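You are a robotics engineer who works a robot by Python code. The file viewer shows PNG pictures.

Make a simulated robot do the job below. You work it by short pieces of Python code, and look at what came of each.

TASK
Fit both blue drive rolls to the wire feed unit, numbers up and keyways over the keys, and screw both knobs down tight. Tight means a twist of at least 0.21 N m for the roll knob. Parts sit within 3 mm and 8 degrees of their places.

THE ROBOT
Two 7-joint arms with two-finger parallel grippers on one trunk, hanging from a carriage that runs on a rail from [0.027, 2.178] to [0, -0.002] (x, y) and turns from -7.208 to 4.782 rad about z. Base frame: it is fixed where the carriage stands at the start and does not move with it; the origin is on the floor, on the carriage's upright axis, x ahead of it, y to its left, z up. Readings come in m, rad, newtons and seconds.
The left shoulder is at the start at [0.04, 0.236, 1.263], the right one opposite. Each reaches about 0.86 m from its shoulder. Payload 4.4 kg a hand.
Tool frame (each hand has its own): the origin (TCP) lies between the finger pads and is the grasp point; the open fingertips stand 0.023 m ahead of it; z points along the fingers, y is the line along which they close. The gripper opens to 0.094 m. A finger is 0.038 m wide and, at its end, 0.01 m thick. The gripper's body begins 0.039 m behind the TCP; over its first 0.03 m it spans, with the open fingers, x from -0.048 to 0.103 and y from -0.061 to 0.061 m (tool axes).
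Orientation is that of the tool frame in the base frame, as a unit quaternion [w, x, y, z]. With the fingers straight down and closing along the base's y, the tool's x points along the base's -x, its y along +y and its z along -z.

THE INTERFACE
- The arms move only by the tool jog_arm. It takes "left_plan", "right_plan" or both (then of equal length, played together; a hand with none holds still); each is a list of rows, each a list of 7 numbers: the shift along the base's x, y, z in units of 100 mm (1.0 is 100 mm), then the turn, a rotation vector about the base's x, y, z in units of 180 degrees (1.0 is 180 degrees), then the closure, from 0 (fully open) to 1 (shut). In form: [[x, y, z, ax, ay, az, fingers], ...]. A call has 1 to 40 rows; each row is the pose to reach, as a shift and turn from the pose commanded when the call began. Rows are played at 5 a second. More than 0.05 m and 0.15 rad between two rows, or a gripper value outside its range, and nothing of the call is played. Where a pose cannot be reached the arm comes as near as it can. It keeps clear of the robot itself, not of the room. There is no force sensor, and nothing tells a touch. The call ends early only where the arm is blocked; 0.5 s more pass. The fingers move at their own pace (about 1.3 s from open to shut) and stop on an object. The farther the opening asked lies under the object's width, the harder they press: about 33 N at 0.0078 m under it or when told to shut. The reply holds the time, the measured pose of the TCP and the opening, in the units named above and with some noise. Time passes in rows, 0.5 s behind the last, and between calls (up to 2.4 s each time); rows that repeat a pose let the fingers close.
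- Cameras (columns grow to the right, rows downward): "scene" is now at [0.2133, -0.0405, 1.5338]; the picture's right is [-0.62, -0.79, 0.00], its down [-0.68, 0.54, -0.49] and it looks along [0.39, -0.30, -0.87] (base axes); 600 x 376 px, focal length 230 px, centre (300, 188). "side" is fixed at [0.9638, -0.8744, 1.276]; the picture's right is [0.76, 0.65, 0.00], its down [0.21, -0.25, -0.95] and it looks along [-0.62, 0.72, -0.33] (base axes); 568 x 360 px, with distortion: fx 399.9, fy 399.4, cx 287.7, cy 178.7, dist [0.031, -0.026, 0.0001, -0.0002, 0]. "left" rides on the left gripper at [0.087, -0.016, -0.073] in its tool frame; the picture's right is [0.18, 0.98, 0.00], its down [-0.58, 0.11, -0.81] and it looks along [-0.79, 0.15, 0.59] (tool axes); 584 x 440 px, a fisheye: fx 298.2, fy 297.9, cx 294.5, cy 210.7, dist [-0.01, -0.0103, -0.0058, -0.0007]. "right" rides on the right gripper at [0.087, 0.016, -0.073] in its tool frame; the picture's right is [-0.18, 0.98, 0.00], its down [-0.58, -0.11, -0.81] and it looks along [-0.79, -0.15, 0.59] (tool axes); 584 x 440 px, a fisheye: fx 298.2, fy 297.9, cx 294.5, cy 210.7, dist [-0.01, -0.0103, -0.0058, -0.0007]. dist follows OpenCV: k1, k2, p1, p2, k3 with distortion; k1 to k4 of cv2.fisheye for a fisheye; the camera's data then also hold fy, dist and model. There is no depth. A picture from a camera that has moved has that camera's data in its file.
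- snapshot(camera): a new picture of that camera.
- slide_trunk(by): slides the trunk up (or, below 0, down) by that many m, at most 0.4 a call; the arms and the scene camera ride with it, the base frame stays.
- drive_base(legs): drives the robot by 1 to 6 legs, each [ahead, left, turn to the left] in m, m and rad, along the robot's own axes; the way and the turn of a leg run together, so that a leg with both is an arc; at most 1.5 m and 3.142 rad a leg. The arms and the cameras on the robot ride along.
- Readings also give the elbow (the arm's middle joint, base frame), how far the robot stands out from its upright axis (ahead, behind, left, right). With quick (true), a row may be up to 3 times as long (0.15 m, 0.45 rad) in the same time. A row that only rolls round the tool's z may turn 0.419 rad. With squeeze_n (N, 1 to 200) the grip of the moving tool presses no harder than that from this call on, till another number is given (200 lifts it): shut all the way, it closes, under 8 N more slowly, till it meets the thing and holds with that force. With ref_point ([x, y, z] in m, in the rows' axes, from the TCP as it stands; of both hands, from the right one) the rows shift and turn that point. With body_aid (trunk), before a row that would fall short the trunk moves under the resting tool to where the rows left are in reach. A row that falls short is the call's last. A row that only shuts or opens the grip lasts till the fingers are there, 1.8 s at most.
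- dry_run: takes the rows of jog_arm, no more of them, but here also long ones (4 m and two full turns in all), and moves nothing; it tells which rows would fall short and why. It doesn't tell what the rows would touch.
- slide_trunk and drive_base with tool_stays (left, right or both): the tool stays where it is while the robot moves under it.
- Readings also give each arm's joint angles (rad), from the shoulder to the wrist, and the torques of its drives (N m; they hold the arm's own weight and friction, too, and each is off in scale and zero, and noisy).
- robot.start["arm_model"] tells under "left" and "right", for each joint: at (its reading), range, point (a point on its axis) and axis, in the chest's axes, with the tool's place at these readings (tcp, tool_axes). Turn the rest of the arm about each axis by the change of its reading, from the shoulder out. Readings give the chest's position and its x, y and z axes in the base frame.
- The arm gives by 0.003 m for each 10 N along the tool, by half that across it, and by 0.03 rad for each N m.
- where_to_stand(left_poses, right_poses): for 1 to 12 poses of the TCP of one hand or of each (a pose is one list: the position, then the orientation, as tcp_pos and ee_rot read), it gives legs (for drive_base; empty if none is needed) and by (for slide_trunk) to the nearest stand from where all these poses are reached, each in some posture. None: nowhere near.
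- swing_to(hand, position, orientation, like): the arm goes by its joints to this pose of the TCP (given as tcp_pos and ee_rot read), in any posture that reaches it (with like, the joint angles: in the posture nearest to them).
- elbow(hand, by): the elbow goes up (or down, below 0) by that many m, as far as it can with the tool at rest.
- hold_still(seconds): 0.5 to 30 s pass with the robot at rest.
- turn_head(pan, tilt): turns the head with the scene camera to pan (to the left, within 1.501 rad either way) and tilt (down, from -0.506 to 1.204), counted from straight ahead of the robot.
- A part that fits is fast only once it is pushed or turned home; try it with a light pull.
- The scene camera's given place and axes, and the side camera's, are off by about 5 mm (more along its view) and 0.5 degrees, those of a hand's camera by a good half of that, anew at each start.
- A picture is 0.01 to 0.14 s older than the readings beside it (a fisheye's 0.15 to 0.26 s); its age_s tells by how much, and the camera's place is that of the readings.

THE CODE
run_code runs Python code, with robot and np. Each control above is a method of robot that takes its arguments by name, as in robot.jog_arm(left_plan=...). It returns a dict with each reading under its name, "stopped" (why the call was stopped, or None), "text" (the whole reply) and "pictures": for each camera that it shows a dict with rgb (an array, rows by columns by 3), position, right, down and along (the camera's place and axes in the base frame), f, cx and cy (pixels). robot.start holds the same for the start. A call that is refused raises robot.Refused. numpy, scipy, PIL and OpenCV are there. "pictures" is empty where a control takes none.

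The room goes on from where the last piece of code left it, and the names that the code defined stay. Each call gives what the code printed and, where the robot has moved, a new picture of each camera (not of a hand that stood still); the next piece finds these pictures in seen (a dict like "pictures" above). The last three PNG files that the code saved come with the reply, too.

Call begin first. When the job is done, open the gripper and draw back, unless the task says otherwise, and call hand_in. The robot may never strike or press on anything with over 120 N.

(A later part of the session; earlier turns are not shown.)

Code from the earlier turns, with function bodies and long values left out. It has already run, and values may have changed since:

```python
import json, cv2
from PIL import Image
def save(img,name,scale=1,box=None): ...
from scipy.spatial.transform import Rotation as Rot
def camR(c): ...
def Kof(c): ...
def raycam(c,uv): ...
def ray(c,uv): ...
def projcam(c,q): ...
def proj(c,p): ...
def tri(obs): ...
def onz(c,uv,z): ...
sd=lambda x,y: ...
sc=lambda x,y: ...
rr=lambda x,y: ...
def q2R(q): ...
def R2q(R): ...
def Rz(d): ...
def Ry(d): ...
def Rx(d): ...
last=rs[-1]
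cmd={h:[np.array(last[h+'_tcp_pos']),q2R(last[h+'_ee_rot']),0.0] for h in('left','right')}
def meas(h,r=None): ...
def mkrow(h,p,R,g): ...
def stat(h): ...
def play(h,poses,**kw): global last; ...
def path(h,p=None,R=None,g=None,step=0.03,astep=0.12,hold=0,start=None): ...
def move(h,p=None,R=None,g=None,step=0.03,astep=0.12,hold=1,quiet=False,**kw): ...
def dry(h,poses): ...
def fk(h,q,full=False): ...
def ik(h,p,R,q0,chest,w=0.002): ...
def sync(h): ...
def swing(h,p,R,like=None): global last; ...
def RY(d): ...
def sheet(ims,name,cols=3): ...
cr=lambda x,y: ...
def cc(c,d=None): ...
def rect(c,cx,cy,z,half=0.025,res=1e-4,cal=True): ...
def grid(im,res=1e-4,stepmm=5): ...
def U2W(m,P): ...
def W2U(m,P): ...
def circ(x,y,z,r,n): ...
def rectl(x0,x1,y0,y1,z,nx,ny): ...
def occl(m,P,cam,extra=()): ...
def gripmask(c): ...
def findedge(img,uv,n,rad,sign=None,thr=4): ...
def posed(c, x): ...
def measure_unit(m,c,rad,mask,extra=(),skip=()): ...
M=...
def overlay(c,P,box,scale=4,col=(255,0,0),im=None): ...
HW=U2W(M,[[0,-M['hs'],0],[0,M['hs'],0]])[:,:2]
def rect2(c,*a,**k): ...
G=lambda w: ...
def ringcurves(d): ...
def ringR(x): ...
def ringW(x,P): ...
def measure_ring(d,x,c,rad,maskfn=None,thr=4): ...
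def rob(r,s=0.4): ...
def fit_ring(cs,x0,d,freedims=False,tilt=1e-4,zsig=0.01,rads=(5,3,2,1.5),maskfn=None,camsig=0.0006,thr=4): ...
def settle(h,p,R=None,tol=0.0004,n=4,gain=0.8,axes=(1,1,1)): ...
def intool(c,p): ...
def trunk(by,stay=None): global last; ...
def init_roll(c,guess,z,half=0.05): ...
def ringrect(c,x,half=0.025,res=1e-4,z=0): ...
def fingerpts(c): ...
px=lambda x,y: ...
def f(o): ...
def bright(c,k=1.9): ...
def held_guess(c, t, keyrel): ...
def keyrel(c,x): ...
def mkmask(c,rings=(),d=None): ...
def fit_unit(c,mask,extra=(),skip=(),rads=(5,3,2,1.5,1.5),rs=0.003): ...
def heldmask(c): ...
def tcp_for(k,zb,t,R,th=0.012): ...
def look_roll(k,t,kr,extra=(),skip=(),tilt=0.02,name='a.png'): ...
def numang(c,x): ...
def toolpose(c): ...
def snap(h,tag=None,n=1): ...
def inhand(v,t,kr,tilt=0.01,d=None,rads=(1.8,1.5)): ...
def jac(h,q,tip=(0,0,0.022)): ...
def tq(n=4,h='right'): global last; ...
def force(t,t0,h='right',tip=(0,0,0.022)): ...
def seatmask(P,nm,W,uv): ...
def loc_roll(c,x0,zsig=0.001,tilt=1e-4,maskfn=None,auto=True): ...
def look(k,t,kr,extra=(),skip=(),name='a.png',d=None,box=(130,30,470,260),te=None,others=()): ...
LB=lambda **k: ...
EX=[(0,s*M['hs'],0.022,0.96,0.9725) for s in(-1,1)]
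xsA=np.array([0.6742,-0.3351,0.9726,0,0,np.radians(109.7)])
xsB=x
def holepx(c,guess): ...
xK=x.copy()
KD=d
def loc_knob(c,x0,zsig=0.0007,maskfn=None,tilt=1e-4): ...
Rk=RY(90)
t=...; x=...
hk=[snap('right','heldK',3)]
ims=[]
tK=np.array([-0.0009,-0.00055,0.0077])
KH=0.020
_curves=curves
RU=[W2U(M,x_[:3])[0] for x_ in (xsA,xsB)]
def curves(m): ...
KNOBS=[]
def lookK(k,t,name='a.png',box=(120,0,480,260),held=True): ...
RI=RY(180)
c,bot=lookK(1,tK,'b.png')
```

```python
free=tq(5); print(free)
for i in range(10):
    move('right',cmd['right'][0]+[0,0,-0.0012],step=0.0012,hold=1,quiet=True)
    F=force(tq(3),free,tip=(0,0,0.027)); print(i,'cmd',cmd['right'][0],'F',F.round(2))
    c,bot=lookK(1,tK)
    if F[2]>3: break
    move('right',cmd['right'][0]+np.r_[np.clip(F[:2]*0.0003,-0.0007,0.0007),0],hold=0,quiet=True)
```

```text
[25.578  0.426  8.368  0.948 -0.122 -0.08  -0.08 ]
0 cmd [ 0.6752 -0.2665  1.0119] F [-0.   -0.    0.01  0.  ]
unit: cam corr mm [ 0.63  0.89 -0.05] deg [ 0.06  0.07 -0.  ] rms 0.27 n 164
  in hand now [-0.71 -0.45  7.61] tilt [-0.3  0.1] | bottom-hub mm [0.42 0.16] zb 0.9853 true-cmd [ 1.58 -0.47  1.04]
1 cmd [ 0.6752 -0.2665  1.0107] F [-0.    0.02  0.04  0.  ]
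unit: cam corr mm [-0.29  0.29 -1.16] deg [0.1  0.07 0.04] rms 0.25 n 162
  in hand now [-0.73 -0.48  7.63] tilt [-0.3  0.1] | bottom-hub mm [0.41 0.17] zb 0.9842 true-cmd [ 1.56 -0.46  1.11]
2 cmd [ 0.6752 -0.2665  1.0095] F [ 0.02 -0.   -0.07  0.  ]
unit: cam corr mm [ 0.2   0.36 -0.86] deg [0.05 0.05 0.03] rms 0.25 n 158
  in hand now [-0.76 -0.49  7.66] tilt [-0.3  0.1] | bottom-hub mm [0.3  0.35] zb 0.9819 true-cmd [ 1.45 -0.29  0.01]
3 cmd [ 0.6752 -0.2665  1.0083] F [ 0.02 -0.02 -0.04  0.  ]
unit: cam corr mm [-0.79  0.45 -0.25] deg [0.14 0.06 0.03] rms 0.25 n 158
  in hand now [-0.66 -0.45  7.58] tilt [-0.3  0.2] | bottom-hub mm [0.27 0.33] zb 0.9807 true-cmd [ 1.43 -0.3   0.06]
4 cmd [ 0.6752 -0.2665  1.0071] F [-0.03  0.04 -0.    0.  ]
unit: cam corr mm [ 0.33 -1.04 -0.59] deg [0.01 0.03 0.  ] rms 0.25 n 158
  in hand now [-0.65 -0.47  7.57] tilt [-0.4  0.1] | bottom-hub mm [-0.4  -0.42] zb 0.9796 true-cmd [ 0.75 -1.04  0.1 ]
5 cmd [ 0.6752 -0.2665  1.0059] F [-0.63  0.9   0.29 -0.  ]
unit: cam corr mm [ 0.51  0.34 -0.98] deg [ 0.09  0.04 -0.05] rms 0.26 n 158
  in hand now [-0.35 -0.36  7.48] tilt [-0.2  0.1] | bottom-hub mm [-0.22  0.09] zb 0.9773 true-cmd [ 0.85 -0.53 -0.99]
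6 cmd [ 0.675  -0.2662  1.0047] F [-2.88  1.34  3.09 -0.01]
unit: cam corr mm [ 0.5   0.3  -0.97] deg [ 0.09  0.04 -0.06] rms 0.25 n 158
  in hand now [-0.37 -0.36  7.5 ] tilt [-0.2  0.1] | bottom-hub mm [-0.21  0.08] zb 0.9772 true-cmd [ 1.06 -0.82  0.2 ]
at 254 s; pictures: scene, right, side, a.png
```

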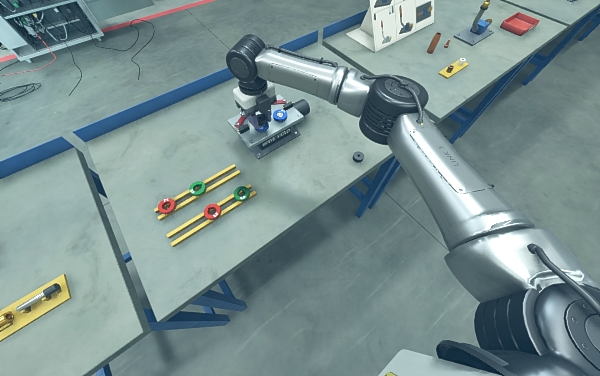

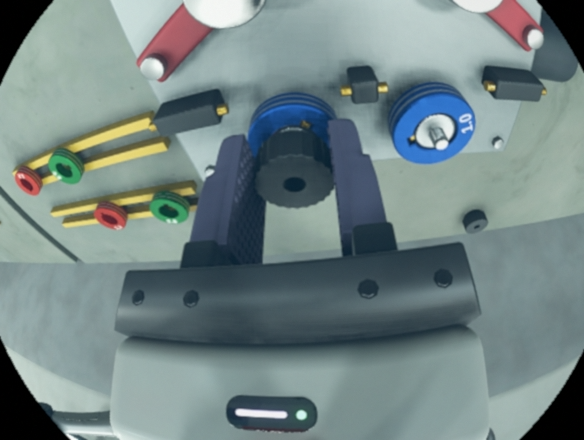

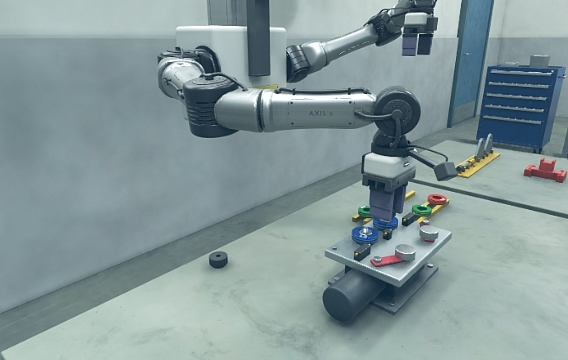

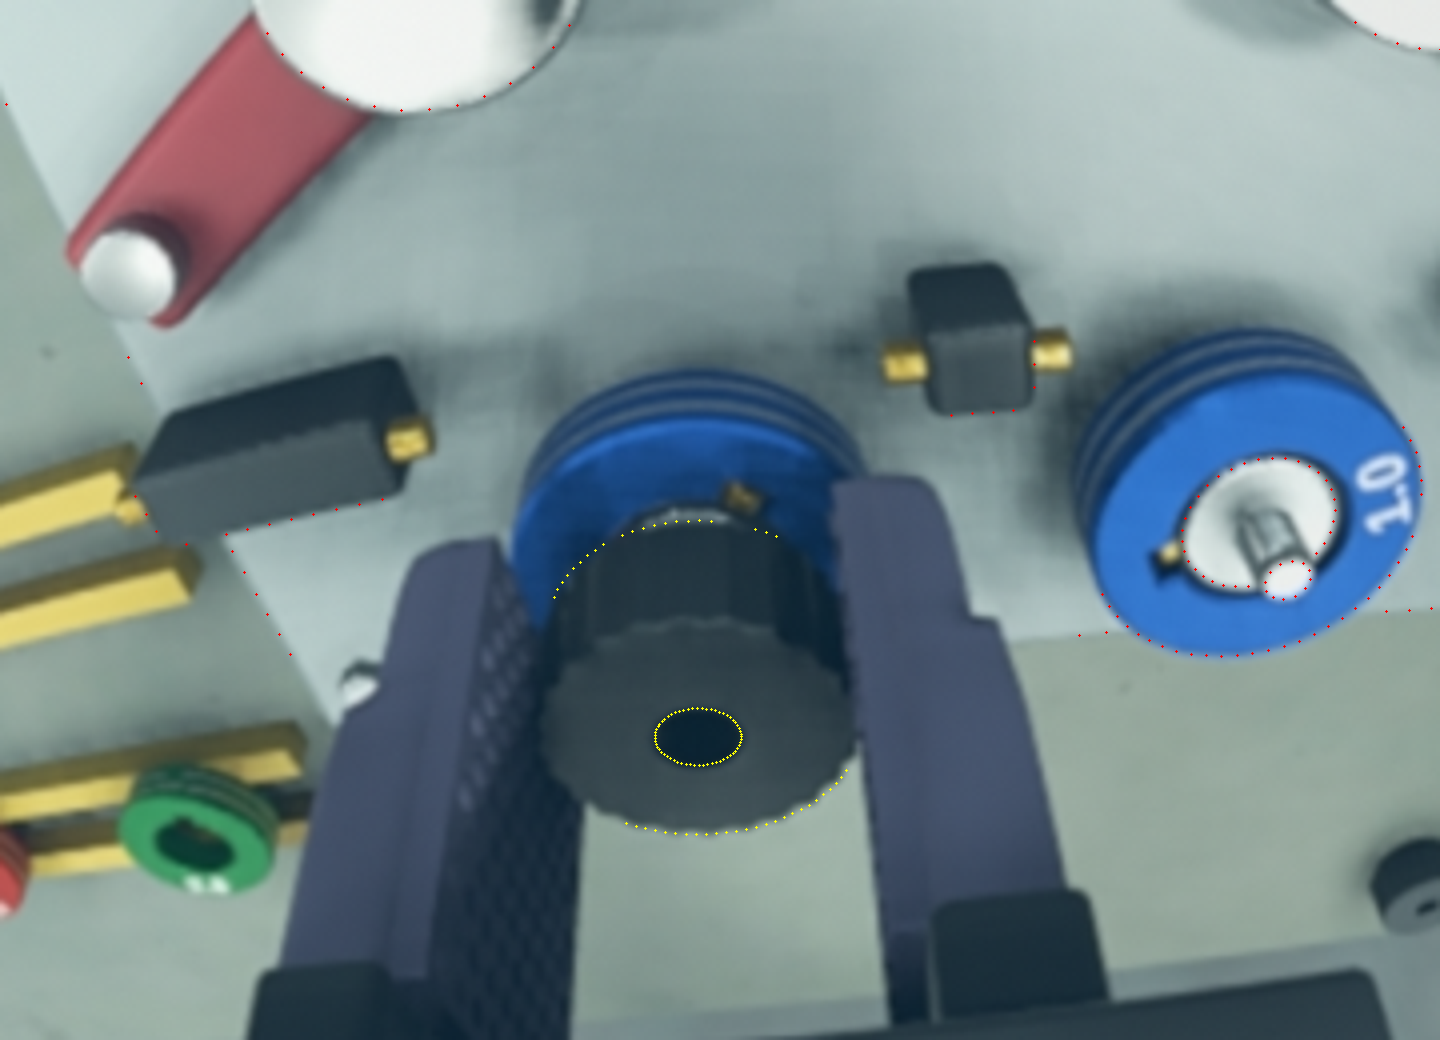

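```python
tK=np.array([-0.0005,-0.0004,0.0076])
move('right',cmd['right'][0]+[-0.0006,0.0003,0],hold=0,quiet=True)
YAW=180.0
AX=cmd['right'][0]+RY(YAW).apply([tK[0],tK[1],0])   # commanded point on the knob axis, at TCP height
def turn(to,dz=0,g=None,stepdeg=12,hold=1,txy=None,**kw):
    global YAW,AX
    txy=tK if txy is None else txy
    n=max(1,int(np.ceil(abs(to-YAW)/stepdeg))); g=cmd['right'][2] if g is None else g
    # keep each call under 170 degrees so that the rotation vectors stay unambiguous
    ys=np.linspace(YAW,to,n+1)[1:]; zs=np.linspace(0,dz,n+1)[1:]; y0=YAW; chunk=[]; A0=AX.copy()
    for j,(y,z) in enumerate(zip(ys,zs)):
        chunk.append((A0+[0,0,z]-RY(y).apply([txy[0],txy[1],0]),RY(y),g))
        end=j==n-1
        if end or abs(ys[j+1]-y0)>170 or len(chunk)>=36:
            play('right',chunk+([chunk[-1]]*hold if end else []),**kw); chunk=[]; y0=y; YAW=y; AX=A0+[0,0,z]
            if last['stopped'] or 'short by' in last['text']: print(last['text']); return False
    return True
for i in range(7):
    turn(YAW-40,dz=-0.00015,stepdeg=8)
    F=force(tq(3),free,tip=(0,0,0.027)); print('yaw',YAW,'AX',AX,'F',F.round(2),'q7',last['right_joint angles'][6],'w',last['right_width'])
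    c,bot=lookK(1,tK)
    if abs(F[3])>0.15: break
    AX=AX+np.r_[np.clip(F[:2]*0.00015,-0.0005,0.0005),np.clip((F[2]-3)*0.0003,-0.0008,0.0008)]
```

```text
yaw 140.0 AX [ 0.6739 -0.2655  1.0046] F [ 1.44 -1.64  2.53 -0.07] q7 -1.936 w 0.0324
unit: cam corr mm [ 0.28 -0.04 -0.4 ] deg [ 0.11 -0.04 -0.1 ] rms 0.27 n 163
  in hand now [-0.29 -0.21  7.4 ] tilt [-0.   0.1] | bottom-hub mm [ 0.29 -0.15] zb 0.9771 true-cmd [ 1.68 -1.21  0.13]
yaw 100.0 AX [ 0.6741 -0.2658  1.0043] F [ 1.24 -1.86  2.89 -0.05] q7 -1.243 w 0.0324
unit: cam corr mm [ 0.08  0.16 -0.25] deg [0.12 0.05 0.06] rms 0.27 n 149
  in hand now [-0.38 -0.5   7.5 ] tilt [0.1 0.2] | bottom-hub mm [-0.11 -0.49] zb 0.9772 true-cmd [ 1.16 -1.27  0.46]
yaw 60.0 AX [ 0.6743 -0.2661  1.0041] F [ 0.33 -2.93  3.01 -0.  ] q7 -0.543 w 0.0324
unit: cam corr mm [ 0.48 -0.14 -0.76] deg [ 0.04  0.07 -0.05] rms 0.28 n 183
  in hand now [-0.6  -0.36  7.5 ] tilt [0.2 0.1] | bottom-hub mm [ 0.04 -0.18] zb 0.9767 true-cmd [ 1.14 -0.7   0.19]
yaw 20.0 AX [ 0.6743 -0.2665  1.004 ] F [-0.01 -3.28  3.36 -0.02] q7 0.15 w 0.0324
unit: cam corr mm [ 0.4  -0.23  0.83] deg [ 0.14 -0.07 -0.08] rms 0.28 n 222
  in hand now [-0.53 -0.32  7.52] tilt [ 0.3 -0. ] | bottom-hub mm [-0.04  0.22] zb 0.9770 true-cmd [1.   0.12 0.61]
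yaw -20.0 AX [ 0.6743 -0.267   1.0039] F [-0.24 -0.85  3.07 -0.  ] q7 0.846 w 0.0326
unit: cam corr mm [ 0.79  0.24 -0.69] deg [-0.04  0.02  0.03] rms 0.22 n 139
  in hand now [-0.13 -0.55  7.46] tilt [-0.1  0. ] | bottom-hub mm [ 0.3  -0.07] zb 0.9764 true-cmd [1.24 0.34 0.06]
yaw -60.0 AX [ 0.6743 -0.2671  1.0038] F [-2.74  0.54  3.61 -0.03] q7 1.539 w 0.0326
unit: cam corr mm [ 1.01 -0.17 -1.87] deg [-0.09 -0.02 -0.  ] rms 0.27 n 120
  in hand now [-0.34 -0.67  7.74] tilt [-0.  -0.1] | bottom-hub mm [ 0.37 -0.3 ] zb 0.9760 true-cmd [ 1.37  0.28 -0.16]
yaw -100.0 AX [ 0.6739 -0.267   1.0038] F [-1.97  0.58  0.85 -0.06] q7 2.217 w 0.0326
unit: cam corr mm [ 0.27 -0.29 -0.73] deg [-0.05  0.18  0.13] rms 0.30 n 182
  in hand now [-0.48 -0.46  7.83] tilt [ 0.1 -0.2] | bottom-hub mm [0.19 0.06] zb 0.9765 true-cmd [1.73 0.49 0.31]
at 274 s; pictures: scene, right, side, a.png
```

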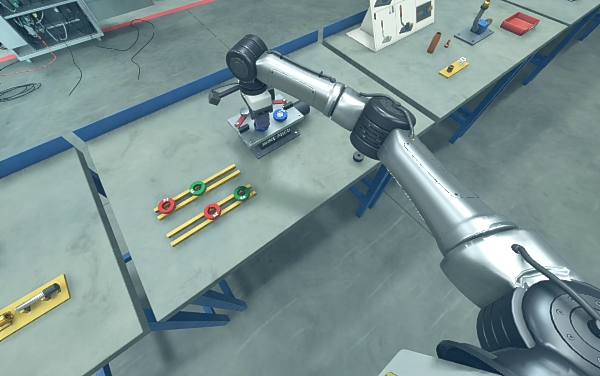

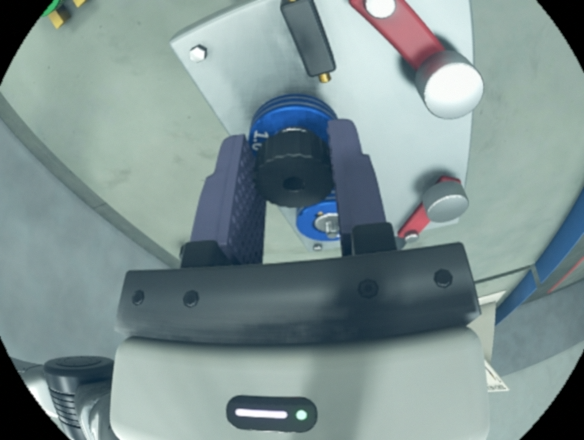

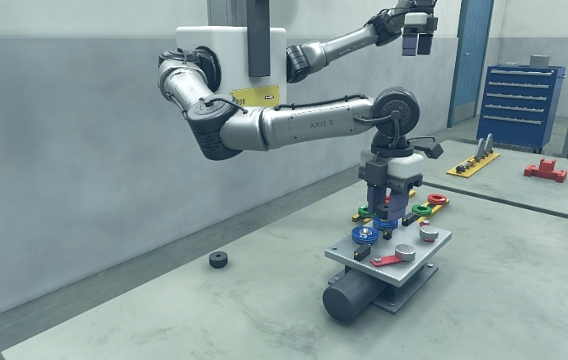

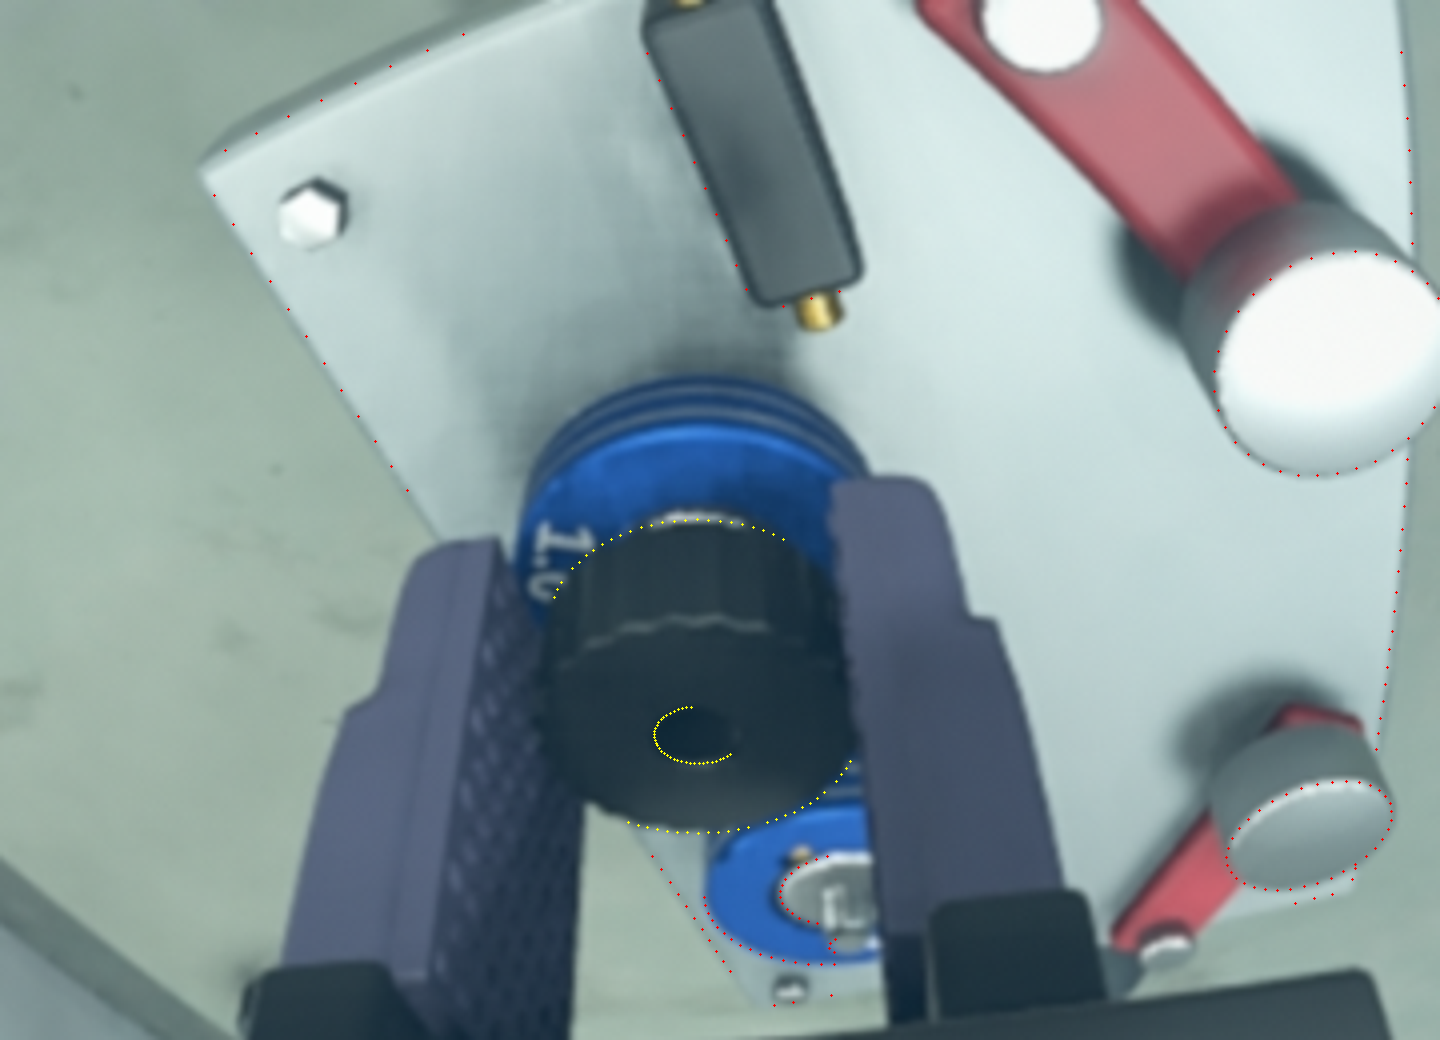

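```python
print(last['right_elbow'],last['right_joint angles'])
t0=tq(3)
turn(YAW,dz=0.0025); F=force(tq(3),t0,tip=(0,0,0.027)); print('pull',F.round(2)); c,bot=lookK(1,tK)
turn(YAW,dz=-0.0018)
turn(YAW,g=G(0.044),hold=3); print(last['right_width'])
fr=tq(3); print(fr)
turn(185,stepdeg=20,hold=2)
stat('right'); print(last['right_elbow'])
free=tq(4); print(free)
c,bot=lookK(1,tK)
```

```text
[0.3772, -0.3898, 1.1195] [1.312, 0.494, -1.091, 1.052, 1.196, -1.758, 2.217]
pull [ 1.37 -0.53 -6.6   0.01]
unit: cam corr mm [ 0.34 -0.36 -0.76] deg [-0.05  0.18  0.13] rms 0.30 n 182
  in hand now [-0.42 -0.45  7.83] tilt [ 0.1 -0.2] | bottom-hub mm [0.17 0.04] zb 0.9766 true-cmd [ 2.02  0.36 -1.51]
0.044
[25.2967  1.1767  7.6833  2.79   -0.0967 -0.07   -0.0833]
right t 285.2 p [ 0.6751 -0.2678  1.0043] err mm [ 0.98 -0.5   0.41] rot err deg [-0.12  0.11  0.04] w 0.044 q [1.449, 0.534, -1.388, 1.056, 1.419, -1.627, -2.721] tq [25.2, 0.0, 8.47, 0.84, -0.14, -0.11, -0.03] stop None
[0.3767, -0.3953, 1.1528]
[25.3125  0.48    8.3375  1.1025 -0.12   -0.0825 -0.0725]
unit: cam corr mm [ 0.27 -0.55  0.21] deg [0.01 0.17 0.02] rms 0.26 n 160
  in hand now [-0.4  -0.98  7.42] tilt [-0.2  0.1] | bottom-hub mm [-0.12 -0.45] zb 0.9760 true-cmd [ 1.66 -0.05 -0.32]
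at 287 s; pictures: scene, right, side, a.png
```

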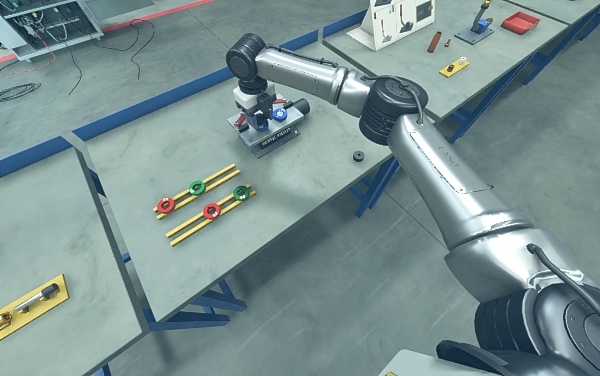

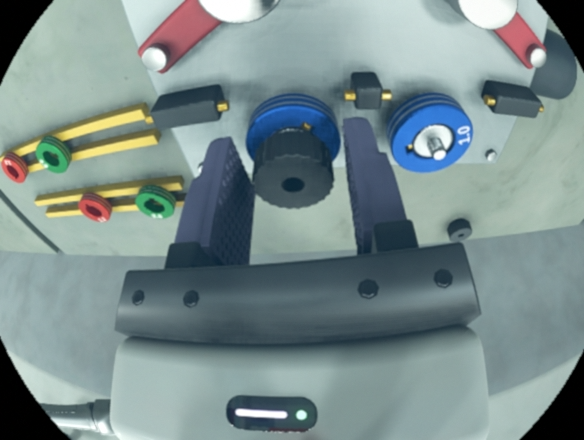

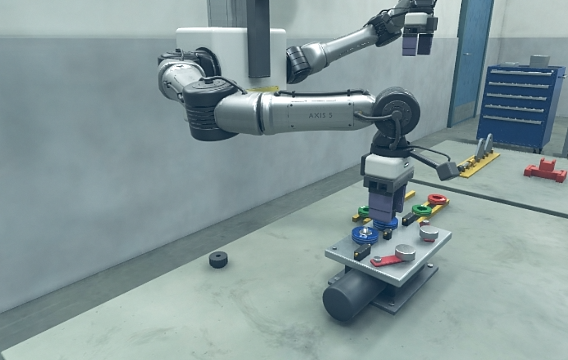

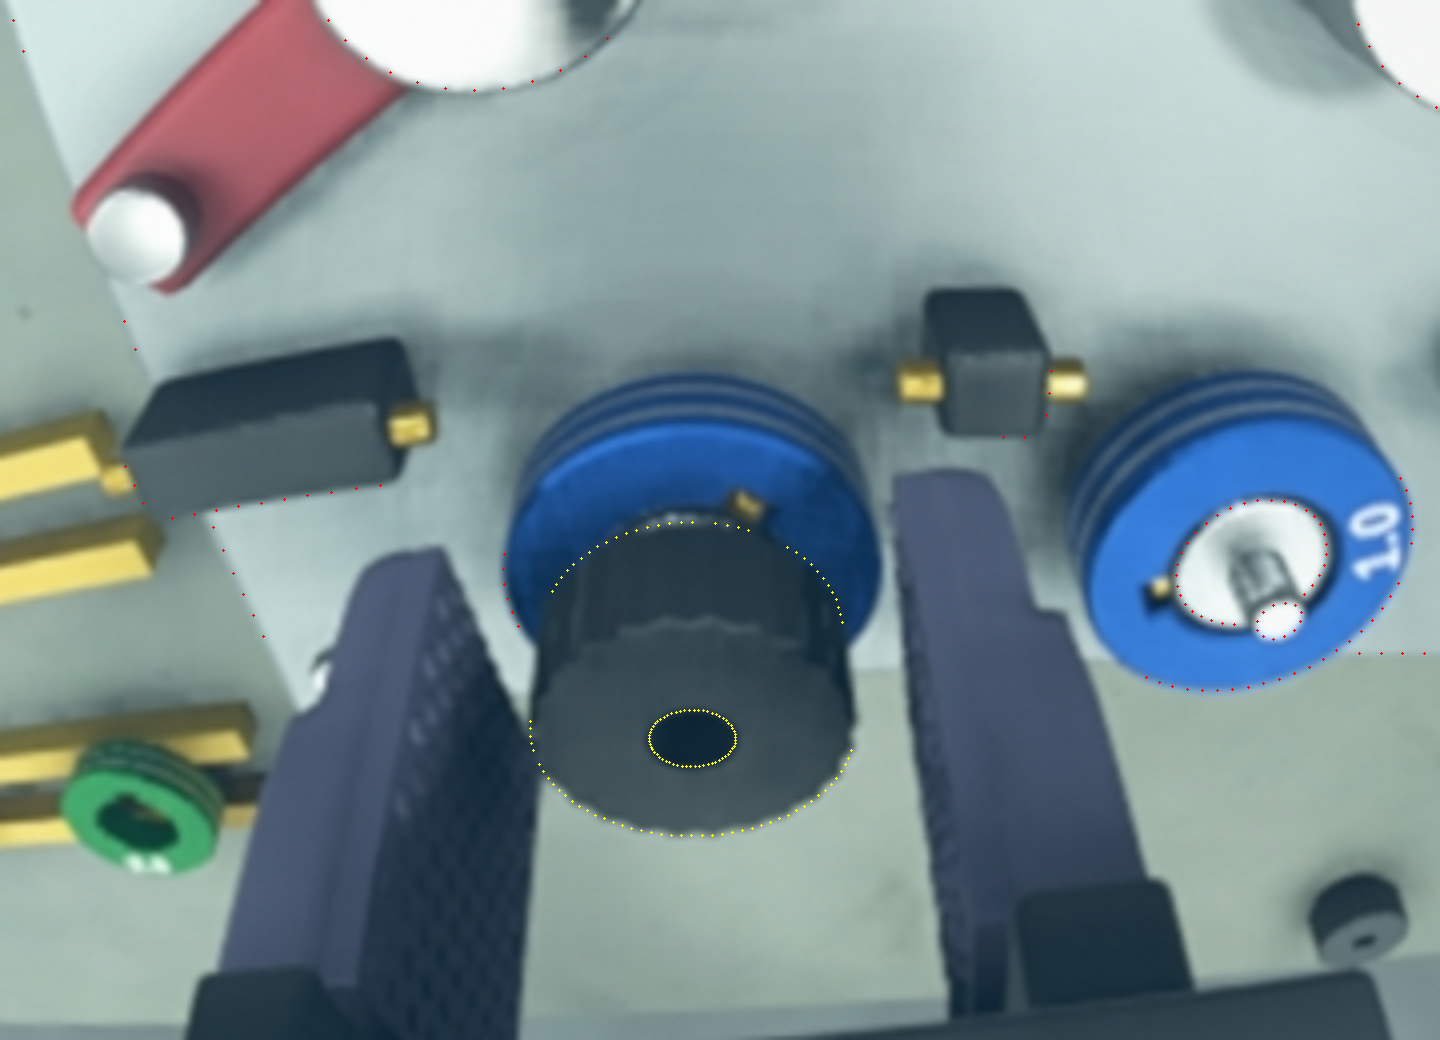

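```python
PITCH=0.00125
def stroke(k,sq=12,end=-95,step=35,lim=0.14,pic=True):
    global AX
    fr=tq(3)
    turn(YAW,g=G(0.038),hold=1); turn(YAW,g=1.0,hold=4,squeeze_n=sq)
    print('grip w',last['right_width'],'free tq7 %.3f'%fr[6])
    while YAW>end+1:
        s=min(step,YAW-end)
        if not turn(YAW-s,dz=-PITCH*s/360,stepdeg=7): return 'stop'
        t=tq(2); F=force(t,fr,tip=(0,0,0.015)); d7=t[6]-fr[6]
        print('  yaw %.0f d7 %.3f F'%(YAW,d7),F[:3].round(1),'w',last['right_width'],'q7',last['right_joint angles'][6])
        if abs(d7)>lim: return 'tight'
        AX=AX+np.r_[np.clip(F[:2]*0.0001,-0.0003,0.0003),0]
    return 'end'
def rewind(k,to=185):
    turn(YAW,g=G(0.044),hold=3); turn(to,stepdeg=20,hold=2)
    return lookK(k,tK)
AX=AX+[0.0002,0.0003,0]
for s in range(2):
    res=stroke(1); print(res,AX,last['right_elbow'])
    if res!='end': break
    c,bot=rewind(1)
```

```text
grip w 0.0333 free tq7 -0.073
  yaw 150 d7 -0.047 F [ 1.9 -0.5 -6.1] w 0.0333 q7 -2.114
  yaw 115 d7 0.033 F [ 3.1  0.7 -4.1] w 0.0333 q7 -1.497
  yaw 80 d7 0.003 F [ 3.3  0.9 -3.7] w 0.0334 q7 -0.89
  yaw 45 d7 -0.047 F [ 1.3 -0.6 -3.1] w 0.0334 q7 -0.288
  yaw 10 d7 0.013 F [-1.2 -2.2  0. ] w 0.0334 q7 0.321
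  yaw -25 d7 -0.042 F [-1.   0.9 -2.2] w 0.0334 q7 0.918
  yaw -60 d7 -0.002 F [-2.9 -1.2 -1.5] w 0.0334 q7 1.518
  yaw -95 d7 0.003 F [-0.5 -3.1 -3.1] w 0.0334 q7 2.124
end [ 0.6742 -0.2672  1.0029] [0.3764, -0.3866, 1.1153]
unit: cam corr mm [-0.36 -0.38 -0.13] deg [0.08 0.1  0.  ] rms 0.26 n 156
  in hand now [-0.54 -1.78  7.36] tilt [-0.3  0.2] | bottom-hub mm [ 0.04 -1.26] zb 0.9749 true-cmd [ 1.28 -0.63 -0.42]
grip w 0.0326 free tq7 -0.067
  yaw 150 d7 0.007 F [-0.8  2.2 -0. ] w 0.0326 q7 -2.121
  yaw 115 d7 -0.048 F [ 1.9 -0.5 -6. ] w 0.0327 q7 -1.506
  yaw 80 d7 -0.028 F [ 1.4 -0.3 -3.4] w 0.0327 q7 -0.901
  yaw 45 d7 0.012 F [ 4.   0.5 -6. ] w 0.0327 q7 -0.286
  yaw 10 d7 -0.058 F [-1.2  0.4 -2.2] w 0.0327 q7 0.318
  yaw -25 d7 -0.043 F [-0.9  1.3 -1.8] w 0.0327 q7 0.915
  yaw -60 d7 0.022 F [-4.1 -1.9 -3.9] w 0.0327 q7 1.518
  yaw -95 d7 -0.018 F [-1.3  0.2 -2.4] w 0.0327 q7 2.122
end [ 0.6741 -0.267   1.0019] [0.3761, -0.3834, 1.1115]
unit: cam corr mm [-0.98 -1.17  0.41] deg [-0.46  0.3  -1.24] rms 0.49 n 152
  in hand now [ 0.08 -2.11  7.22] tilt [ 0.1 -0.1] | bottom-hub mm [ 0.73 -1.78] zb 0.9749 true-cmd [ 2.   -1.24  0.53]
at 346 s; pictures: scene, side, a.png
```

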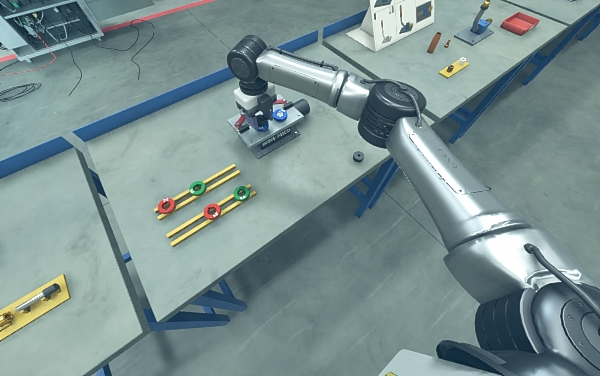

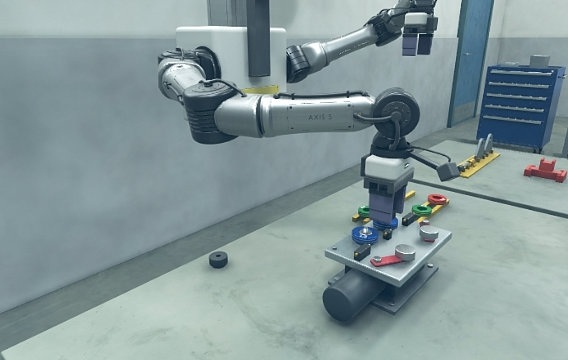

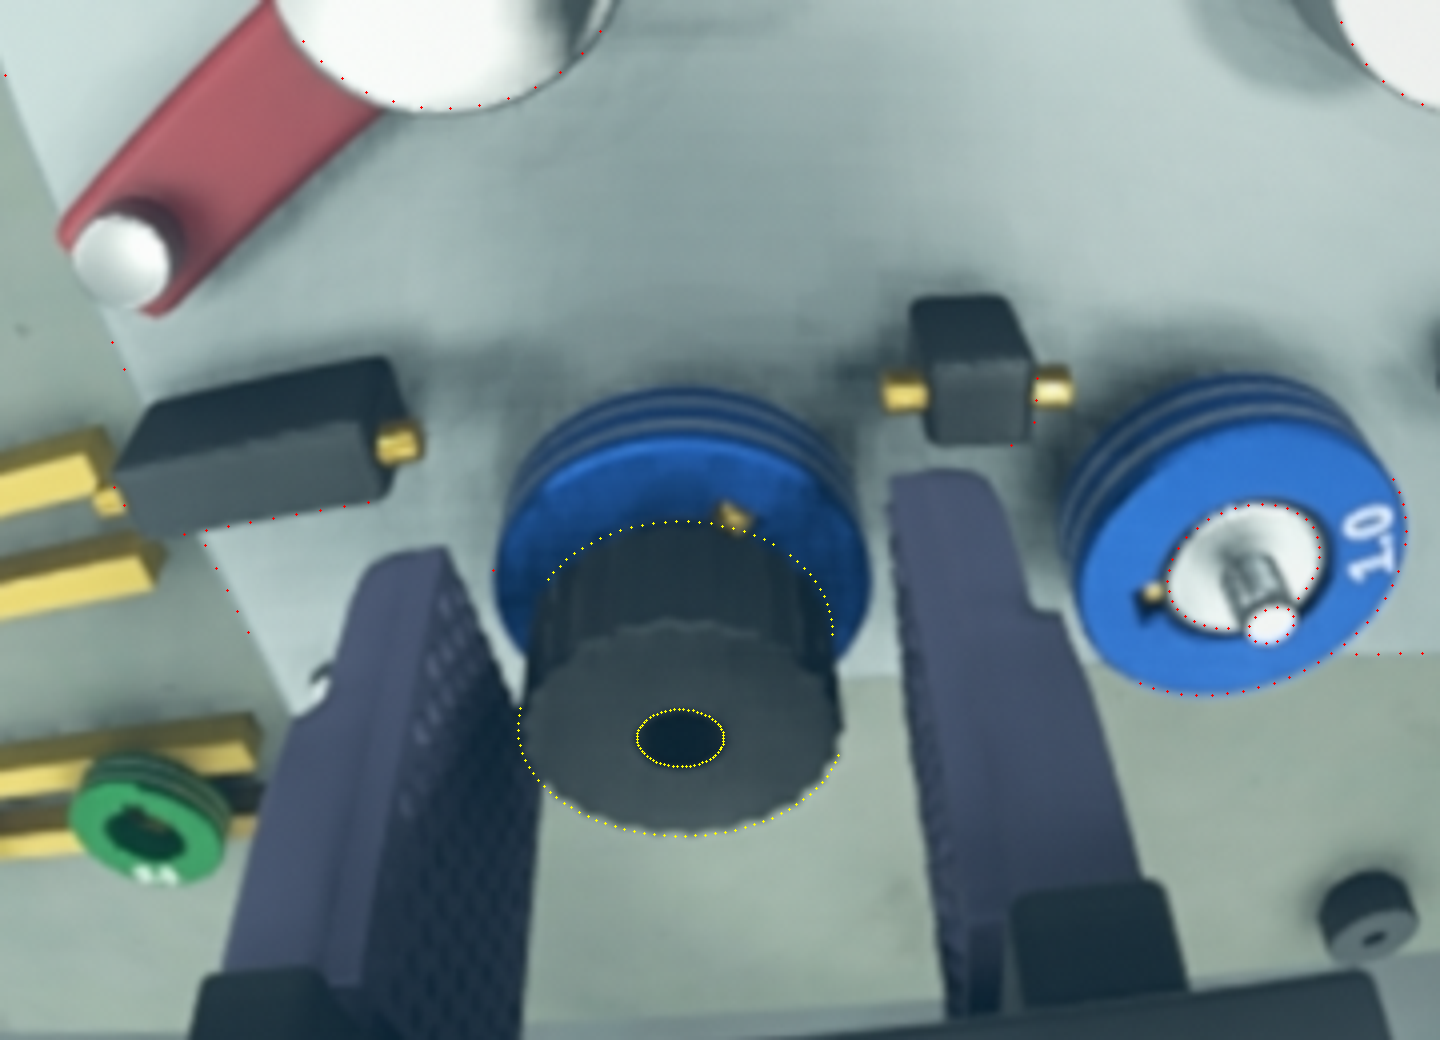

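```python
for s in range(3):
    AX=AX+np.r_[np.clip((HW[1]-bot[:2])*0.6,-0.001,0.001),0]
    res=stroke(1,step=20); print(res,AX,last['right_elbow'])
    if res!='end': break
    c,bot=rewind(1)
c,bot=lookK(1,tK)
```

```text
grip w 0.0332 free tq7 -0.067
  yaw 165 d7 0.002 F [-0.9 -0.6  2.8] w 0.0332 q7 -2.381
  yaw 145 d7 0.017 F [ 2.5 -1.4 -0.9] w 0.0332 q7 -2.026
  yaw 125 d7 -0.018 F [ 2.4 -1.6 -0.2] w 0.0332 q7 -1.677
  yaw 105 d7 0.012 F [ 2.7 -2.  -0.3] w 0.0332 q7 -1.332
  yaw 85 d7 0.017 F [-1.1 -2.   0.7] w 0.0332 q7 -0.977
  yaw 65 d7 0.032 F [-1.8 -2.5  0.4] w 0.033 q7 -0.63
  yaw 45 d7 -0.018 F [-1.6 -2.7  1.4] w 0.033 q7 -0.281
  yaw 25 d7 0.012 F [-1.3 -2.5  0.3] w 0.033 q7 0.059
  yaw 5 d7 -0.023 F [ 0.4 -0.4 -0. ] w 0.0326 q7 0.396
  yaw -15 d7 -0.028 F [1.5 1.8 2.4] w 0.0325 q7 0.754
  yaw -35 d7 0.007 F [-0.3  0.4  2.9] w 0.0325 q7 1.091
  yaw -55 d7 -0.003 F [-1.8  1.3  1.6] w 0.0325 q7 1.431
  yaw -75 d7 -0.028 F [-1.4  0.9  1.5] w 0.0325 q7 1.778
  yaw -95 d7 -0.023 F [ 2.4  0.9 -0.4] w 0.0325 q7 2.128
end [ 0.6738 -0.267   1.001 ] [0.3757, -0.3868, 1.1124]
unit: cam corr mm [ 1.2   0.94 -0.86] deg [ 0.05  0.11 -0.45] rms 0.32 n 155
  in hand now [ 0.68 -0.47  7.35] tilt [-0.3  0.1] | bottom-hub mm [-0.49 -0.07] zb 0.9737 true-cmd [1.12 0.4  0.27]
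grip w 0.0334 free tq7 -0.057
  yaw 165 d7 -0.003 F [-1.6  1.9  2.7] w 0.0334 q7 -2.375
  yaw 145 d7 0.007 F [-0.6  2.5  2.7] w 0.0334 q7 -2.033
  yaw 125 d7 -0.053 F [1.1 2.1 2.6] w 0.0334 q7 -1.679
  yaw 105 d7 0.007 F [-0.5  0.8  3.8] w 0.0334 q7 -1.33
  yaw 85 d7 -0.018 F [ 2.7 -2.6  2. ] w 0.0334 q7 -0.983
  yaw 65 d7 -0.023 F [ 0.4 -0.4  0.1] w 0.0333 q7 -0.637
  yaw 45 d7 -0.068 F [ 0.2 -0.5  0.2] w 0.0333 q7 -0.291
  yaw 25 d7 -0.013 F [-0.5 -0.2  2.9] w 0.0333 q7 0.056
  yaw 5 d7 -0.018 F [-0.2 -0.1  2.7] w 0.0333 q7 0.401
  yaw -15 d7 -0.003 F [-0.3 -0.5  3. ] w 0.0333 q7 0.75
  yaw -35 d7 -0.078 F [-1.2 -2.1  0.4] w 0.0333 q7 1.096
  yaw -55 d7 -0.003 F [-3.9 -1.8  2.2] w 0.0333 q7 1.438
  yaw -75 d7 -0.058 F [ 0.7 -0.5 -0.3] w 0.0333 q7 1.785
  yaw -95 d7 -0.033 F [1.7 1.2 1.8] w 0.0333 q7 2.119
end [ 0.6739 -0.267   1.    ] [0.3756, -0.3835, 1.1036]
unit: cam corr mm [ 1.09 -0.78 -0.23] deg [-0.12  0.11 -0.8 ] rms 0.38 n 154
  in hand now [-0.52 -0.87  7.32] tilt [-0.   0.1] | bottom-hub mm [-0.65 -0.27] zb 0.9713 true-cmd [ 0.67  0.22 -1.11]
grip w 0.0333 free tq7 -0.060
  yaw 165 d7 -0.005 F [-2.6  0.7  0.7] w 0.0333 q7 -2.375
  yaw 145 d7 0.035 F [ 2.8  1.3 -2.2] w 0.0333 q7 -2.032
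  yaw 125 d7 0.085 F [ 0.  -0.3  0. ] w 0.0333 q7 -1.681
  yaw 105 d7 0.010 F [3.3 1.  2. ] w 0.0324 q7 -1.328
  yaw 85 d7 0.070 F [2.3 1.7 2.3] w 0.0331 q7 -0.99
  yaw 65 d7 0.060 F [-2.8 -0.2  1.5] w 0.0324 q7 -0.639
  yaw 45 d7 0.100 F [-0.9  1.2 -1.8] w 0.0336 q7 -0.298
  yaw 25 d7 0.155 F [ 0.7 -0.6  0.4] w 0.0327 q7 0.049
tight [ 0.6745 -0.2663  0.9994] [0.3752, -0.3926, 1.1283]
unit: cam corr mm [-0.53  1.27  0.32] deg [ 0.12 -0.08  0.02] rms 0.30 n 229
  in hand now [ 1.35 -0.61  6.8 ] tilt [-0. -0.] | bottom-hub mm [2.19 1.15] zb 0.9712 true-cmd [ 2.89  0.79 -0.68]
at 441 s; pictures: scene, right, side, a.png
```

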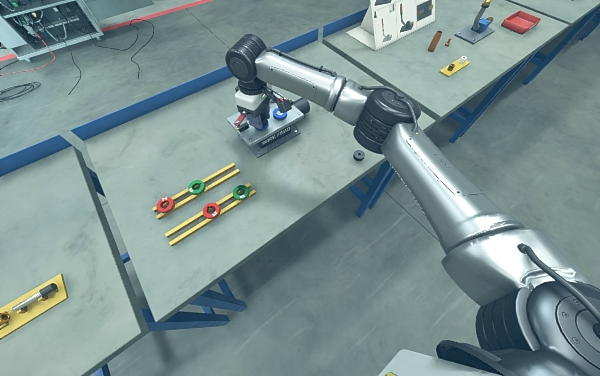

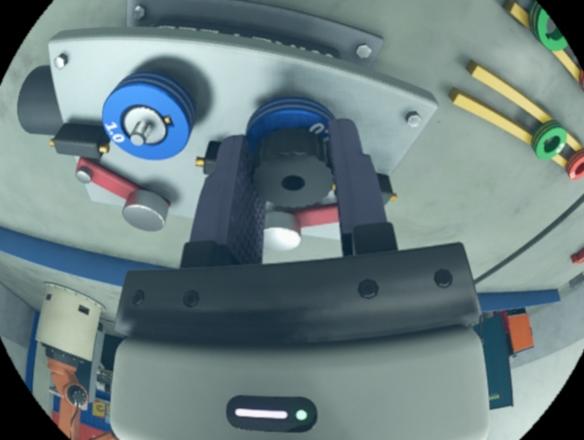

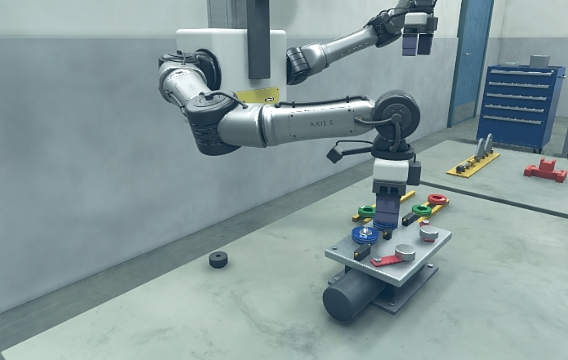

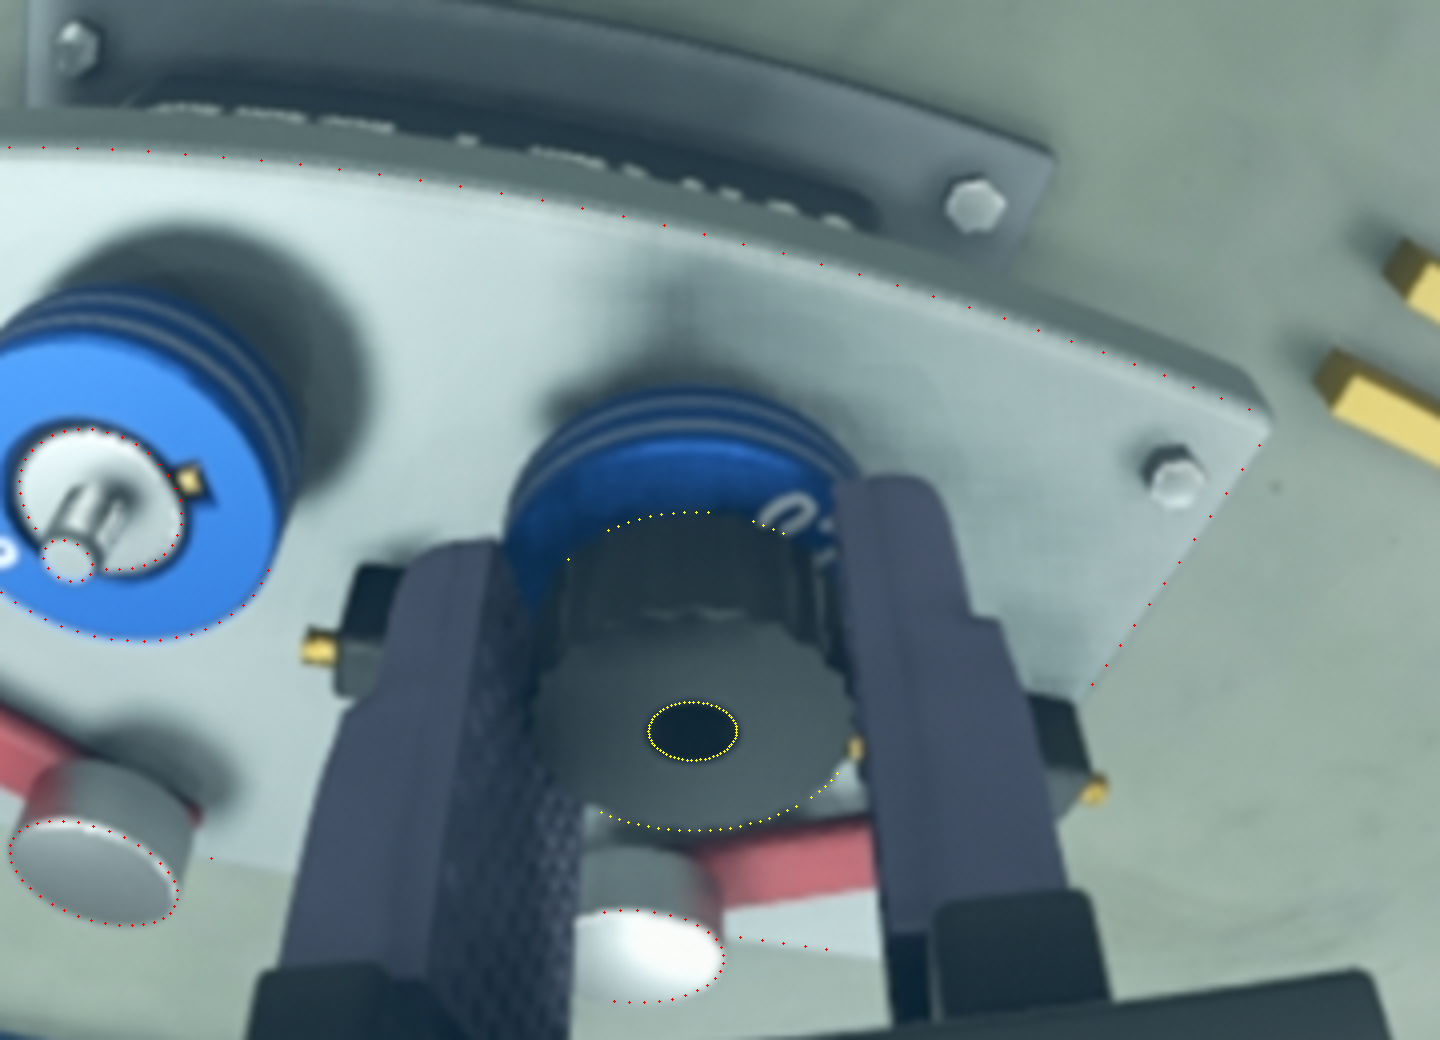

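```python
def knurl(c,k,ztop):
    # phase and count of the knurl teeth along the knob's near top edge and side, in the unit frame
    cu=c['cu']; dv=cu['position'][:2]-HW[k]; a0=np.arctan2(dv[1],dv[0]); a=a0+np.radians(np.linspace(-60,60,480))
    zs=np.linspace(0.003,-0.017,100); A,Z=np.meshgrid(a,zs)
    uv=proj(cu,np.c_[HW[k][0]+0.0167*np.cos(A.ravel()),HW[k][1]+0.0167*np.sin(A.ravel()),ztop+Z.ravel()]).astype(np.float32).reshape(100,480,2)
    return cv2.remap(c['img'].astype(np.float32),uv[...,0],uv[...,1],cv2.INTER_CUBIC)
turn(YAW,g=G(0.044),hold=3)
AX=AX+[-0.001,-0.0005,0.0006]; turn(90,stepdeg=15,hold=2)
c,bot=lookK(1,tK); fr=tq(6); print('free',fr)
turn(YAW,g=G(0.038),hold=1); turn(YAW,g=1.0,hold=4,squeeze_n=30); print('w',last['right_width'],'d7',(tq(3)-fr)[6])
strips=[]
for i in range(10):
    turn(YAW-3,stepdeg=1.5,hold=0); d0=last['right_joint torques'][6]-fr[6]; t=tq(3); F=force(t,fr,tip=(0,0,0.015))
    print('yaw %.0f d7 first %.3f later %.3f'%(YAW,d0,t[6]-fr[6]),F[:3].round(1),'w',last['right_width'],'q7',last['right_joint angles'][6])
    c=snap('right','tight',3); strips.append(bright(c,2.5)['rgb'][125:215,245:345])
    if t[6]-fr[6]>0.33: break
sheet([cv2.resize(s,None,fx=3,fy=3,interpolation=cv2.INTER_CUBIC) for s in strips],'b.png',5)
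```

```text
unit: cam corr mm [-1.29 -2.11 -0.48] deg [ 0.11 -0.02 -0.62] rms 0.37 n 168
  in hand now [-1.35 -0.67  6.6 ] tilt [-0.2  0. ] | bottom-hub mm [-0.13 -0.47] zb 0.9705 true-cmd [ 1.61 -0.39 -1.92]
free [25.1583  0.9283  8.1417  1.7617 -0.1233 -0.1083 -0.07  ]
w 0.032 d7 -0.009999999999999995
yaw 87 d7 first 0.350 later 0.263 [-2.1  0.8  0.6] w 0.032 q7 -1.03
yaw 84 d7 first 0.370 later 0.237 [ 3.7  0.7 -1.3] w 0.032 q7 -0.969
yaw 81 d7 first 0.380 later 0.227 [ 2.3  1.9 -0.5] w 0.032 q7 -0.922
yaw 78 d7 first 0.400 later 0.227 [ 3.9  1.2 -0.8] w 0.032 q7 -0.867
yaw 75 d7 first 0.370 later 0.267 [ 2.2 -1.  -0.3] w 0.032 q7 -0.813
yaw 72 d7 first 0.380 later 0.267 [ 2.3 -1.  -0.2] w 0.032 q7 -0.763
yaw 69 d7 first 0.390 later 0.213 [ 0.2 -0.4 -0.2] w 0.032 q7 -0.712
yaw 66 d7 first 0.450 later 0.327 [0.4 0.3 0.4] w 0.032 q7 -0.665
yaw 63 d7 first 0.460 later 0.280 [ 2.4 -1.2 -0.8] w 0.032 q7 -0.609
yaw 60 d7 first 0.480 later 0.313 [ 2.5 -1.  -0.7] w 0.032 q7 -0.553
at 472 s; pictures: scene, right, side, a.png, b.png
```

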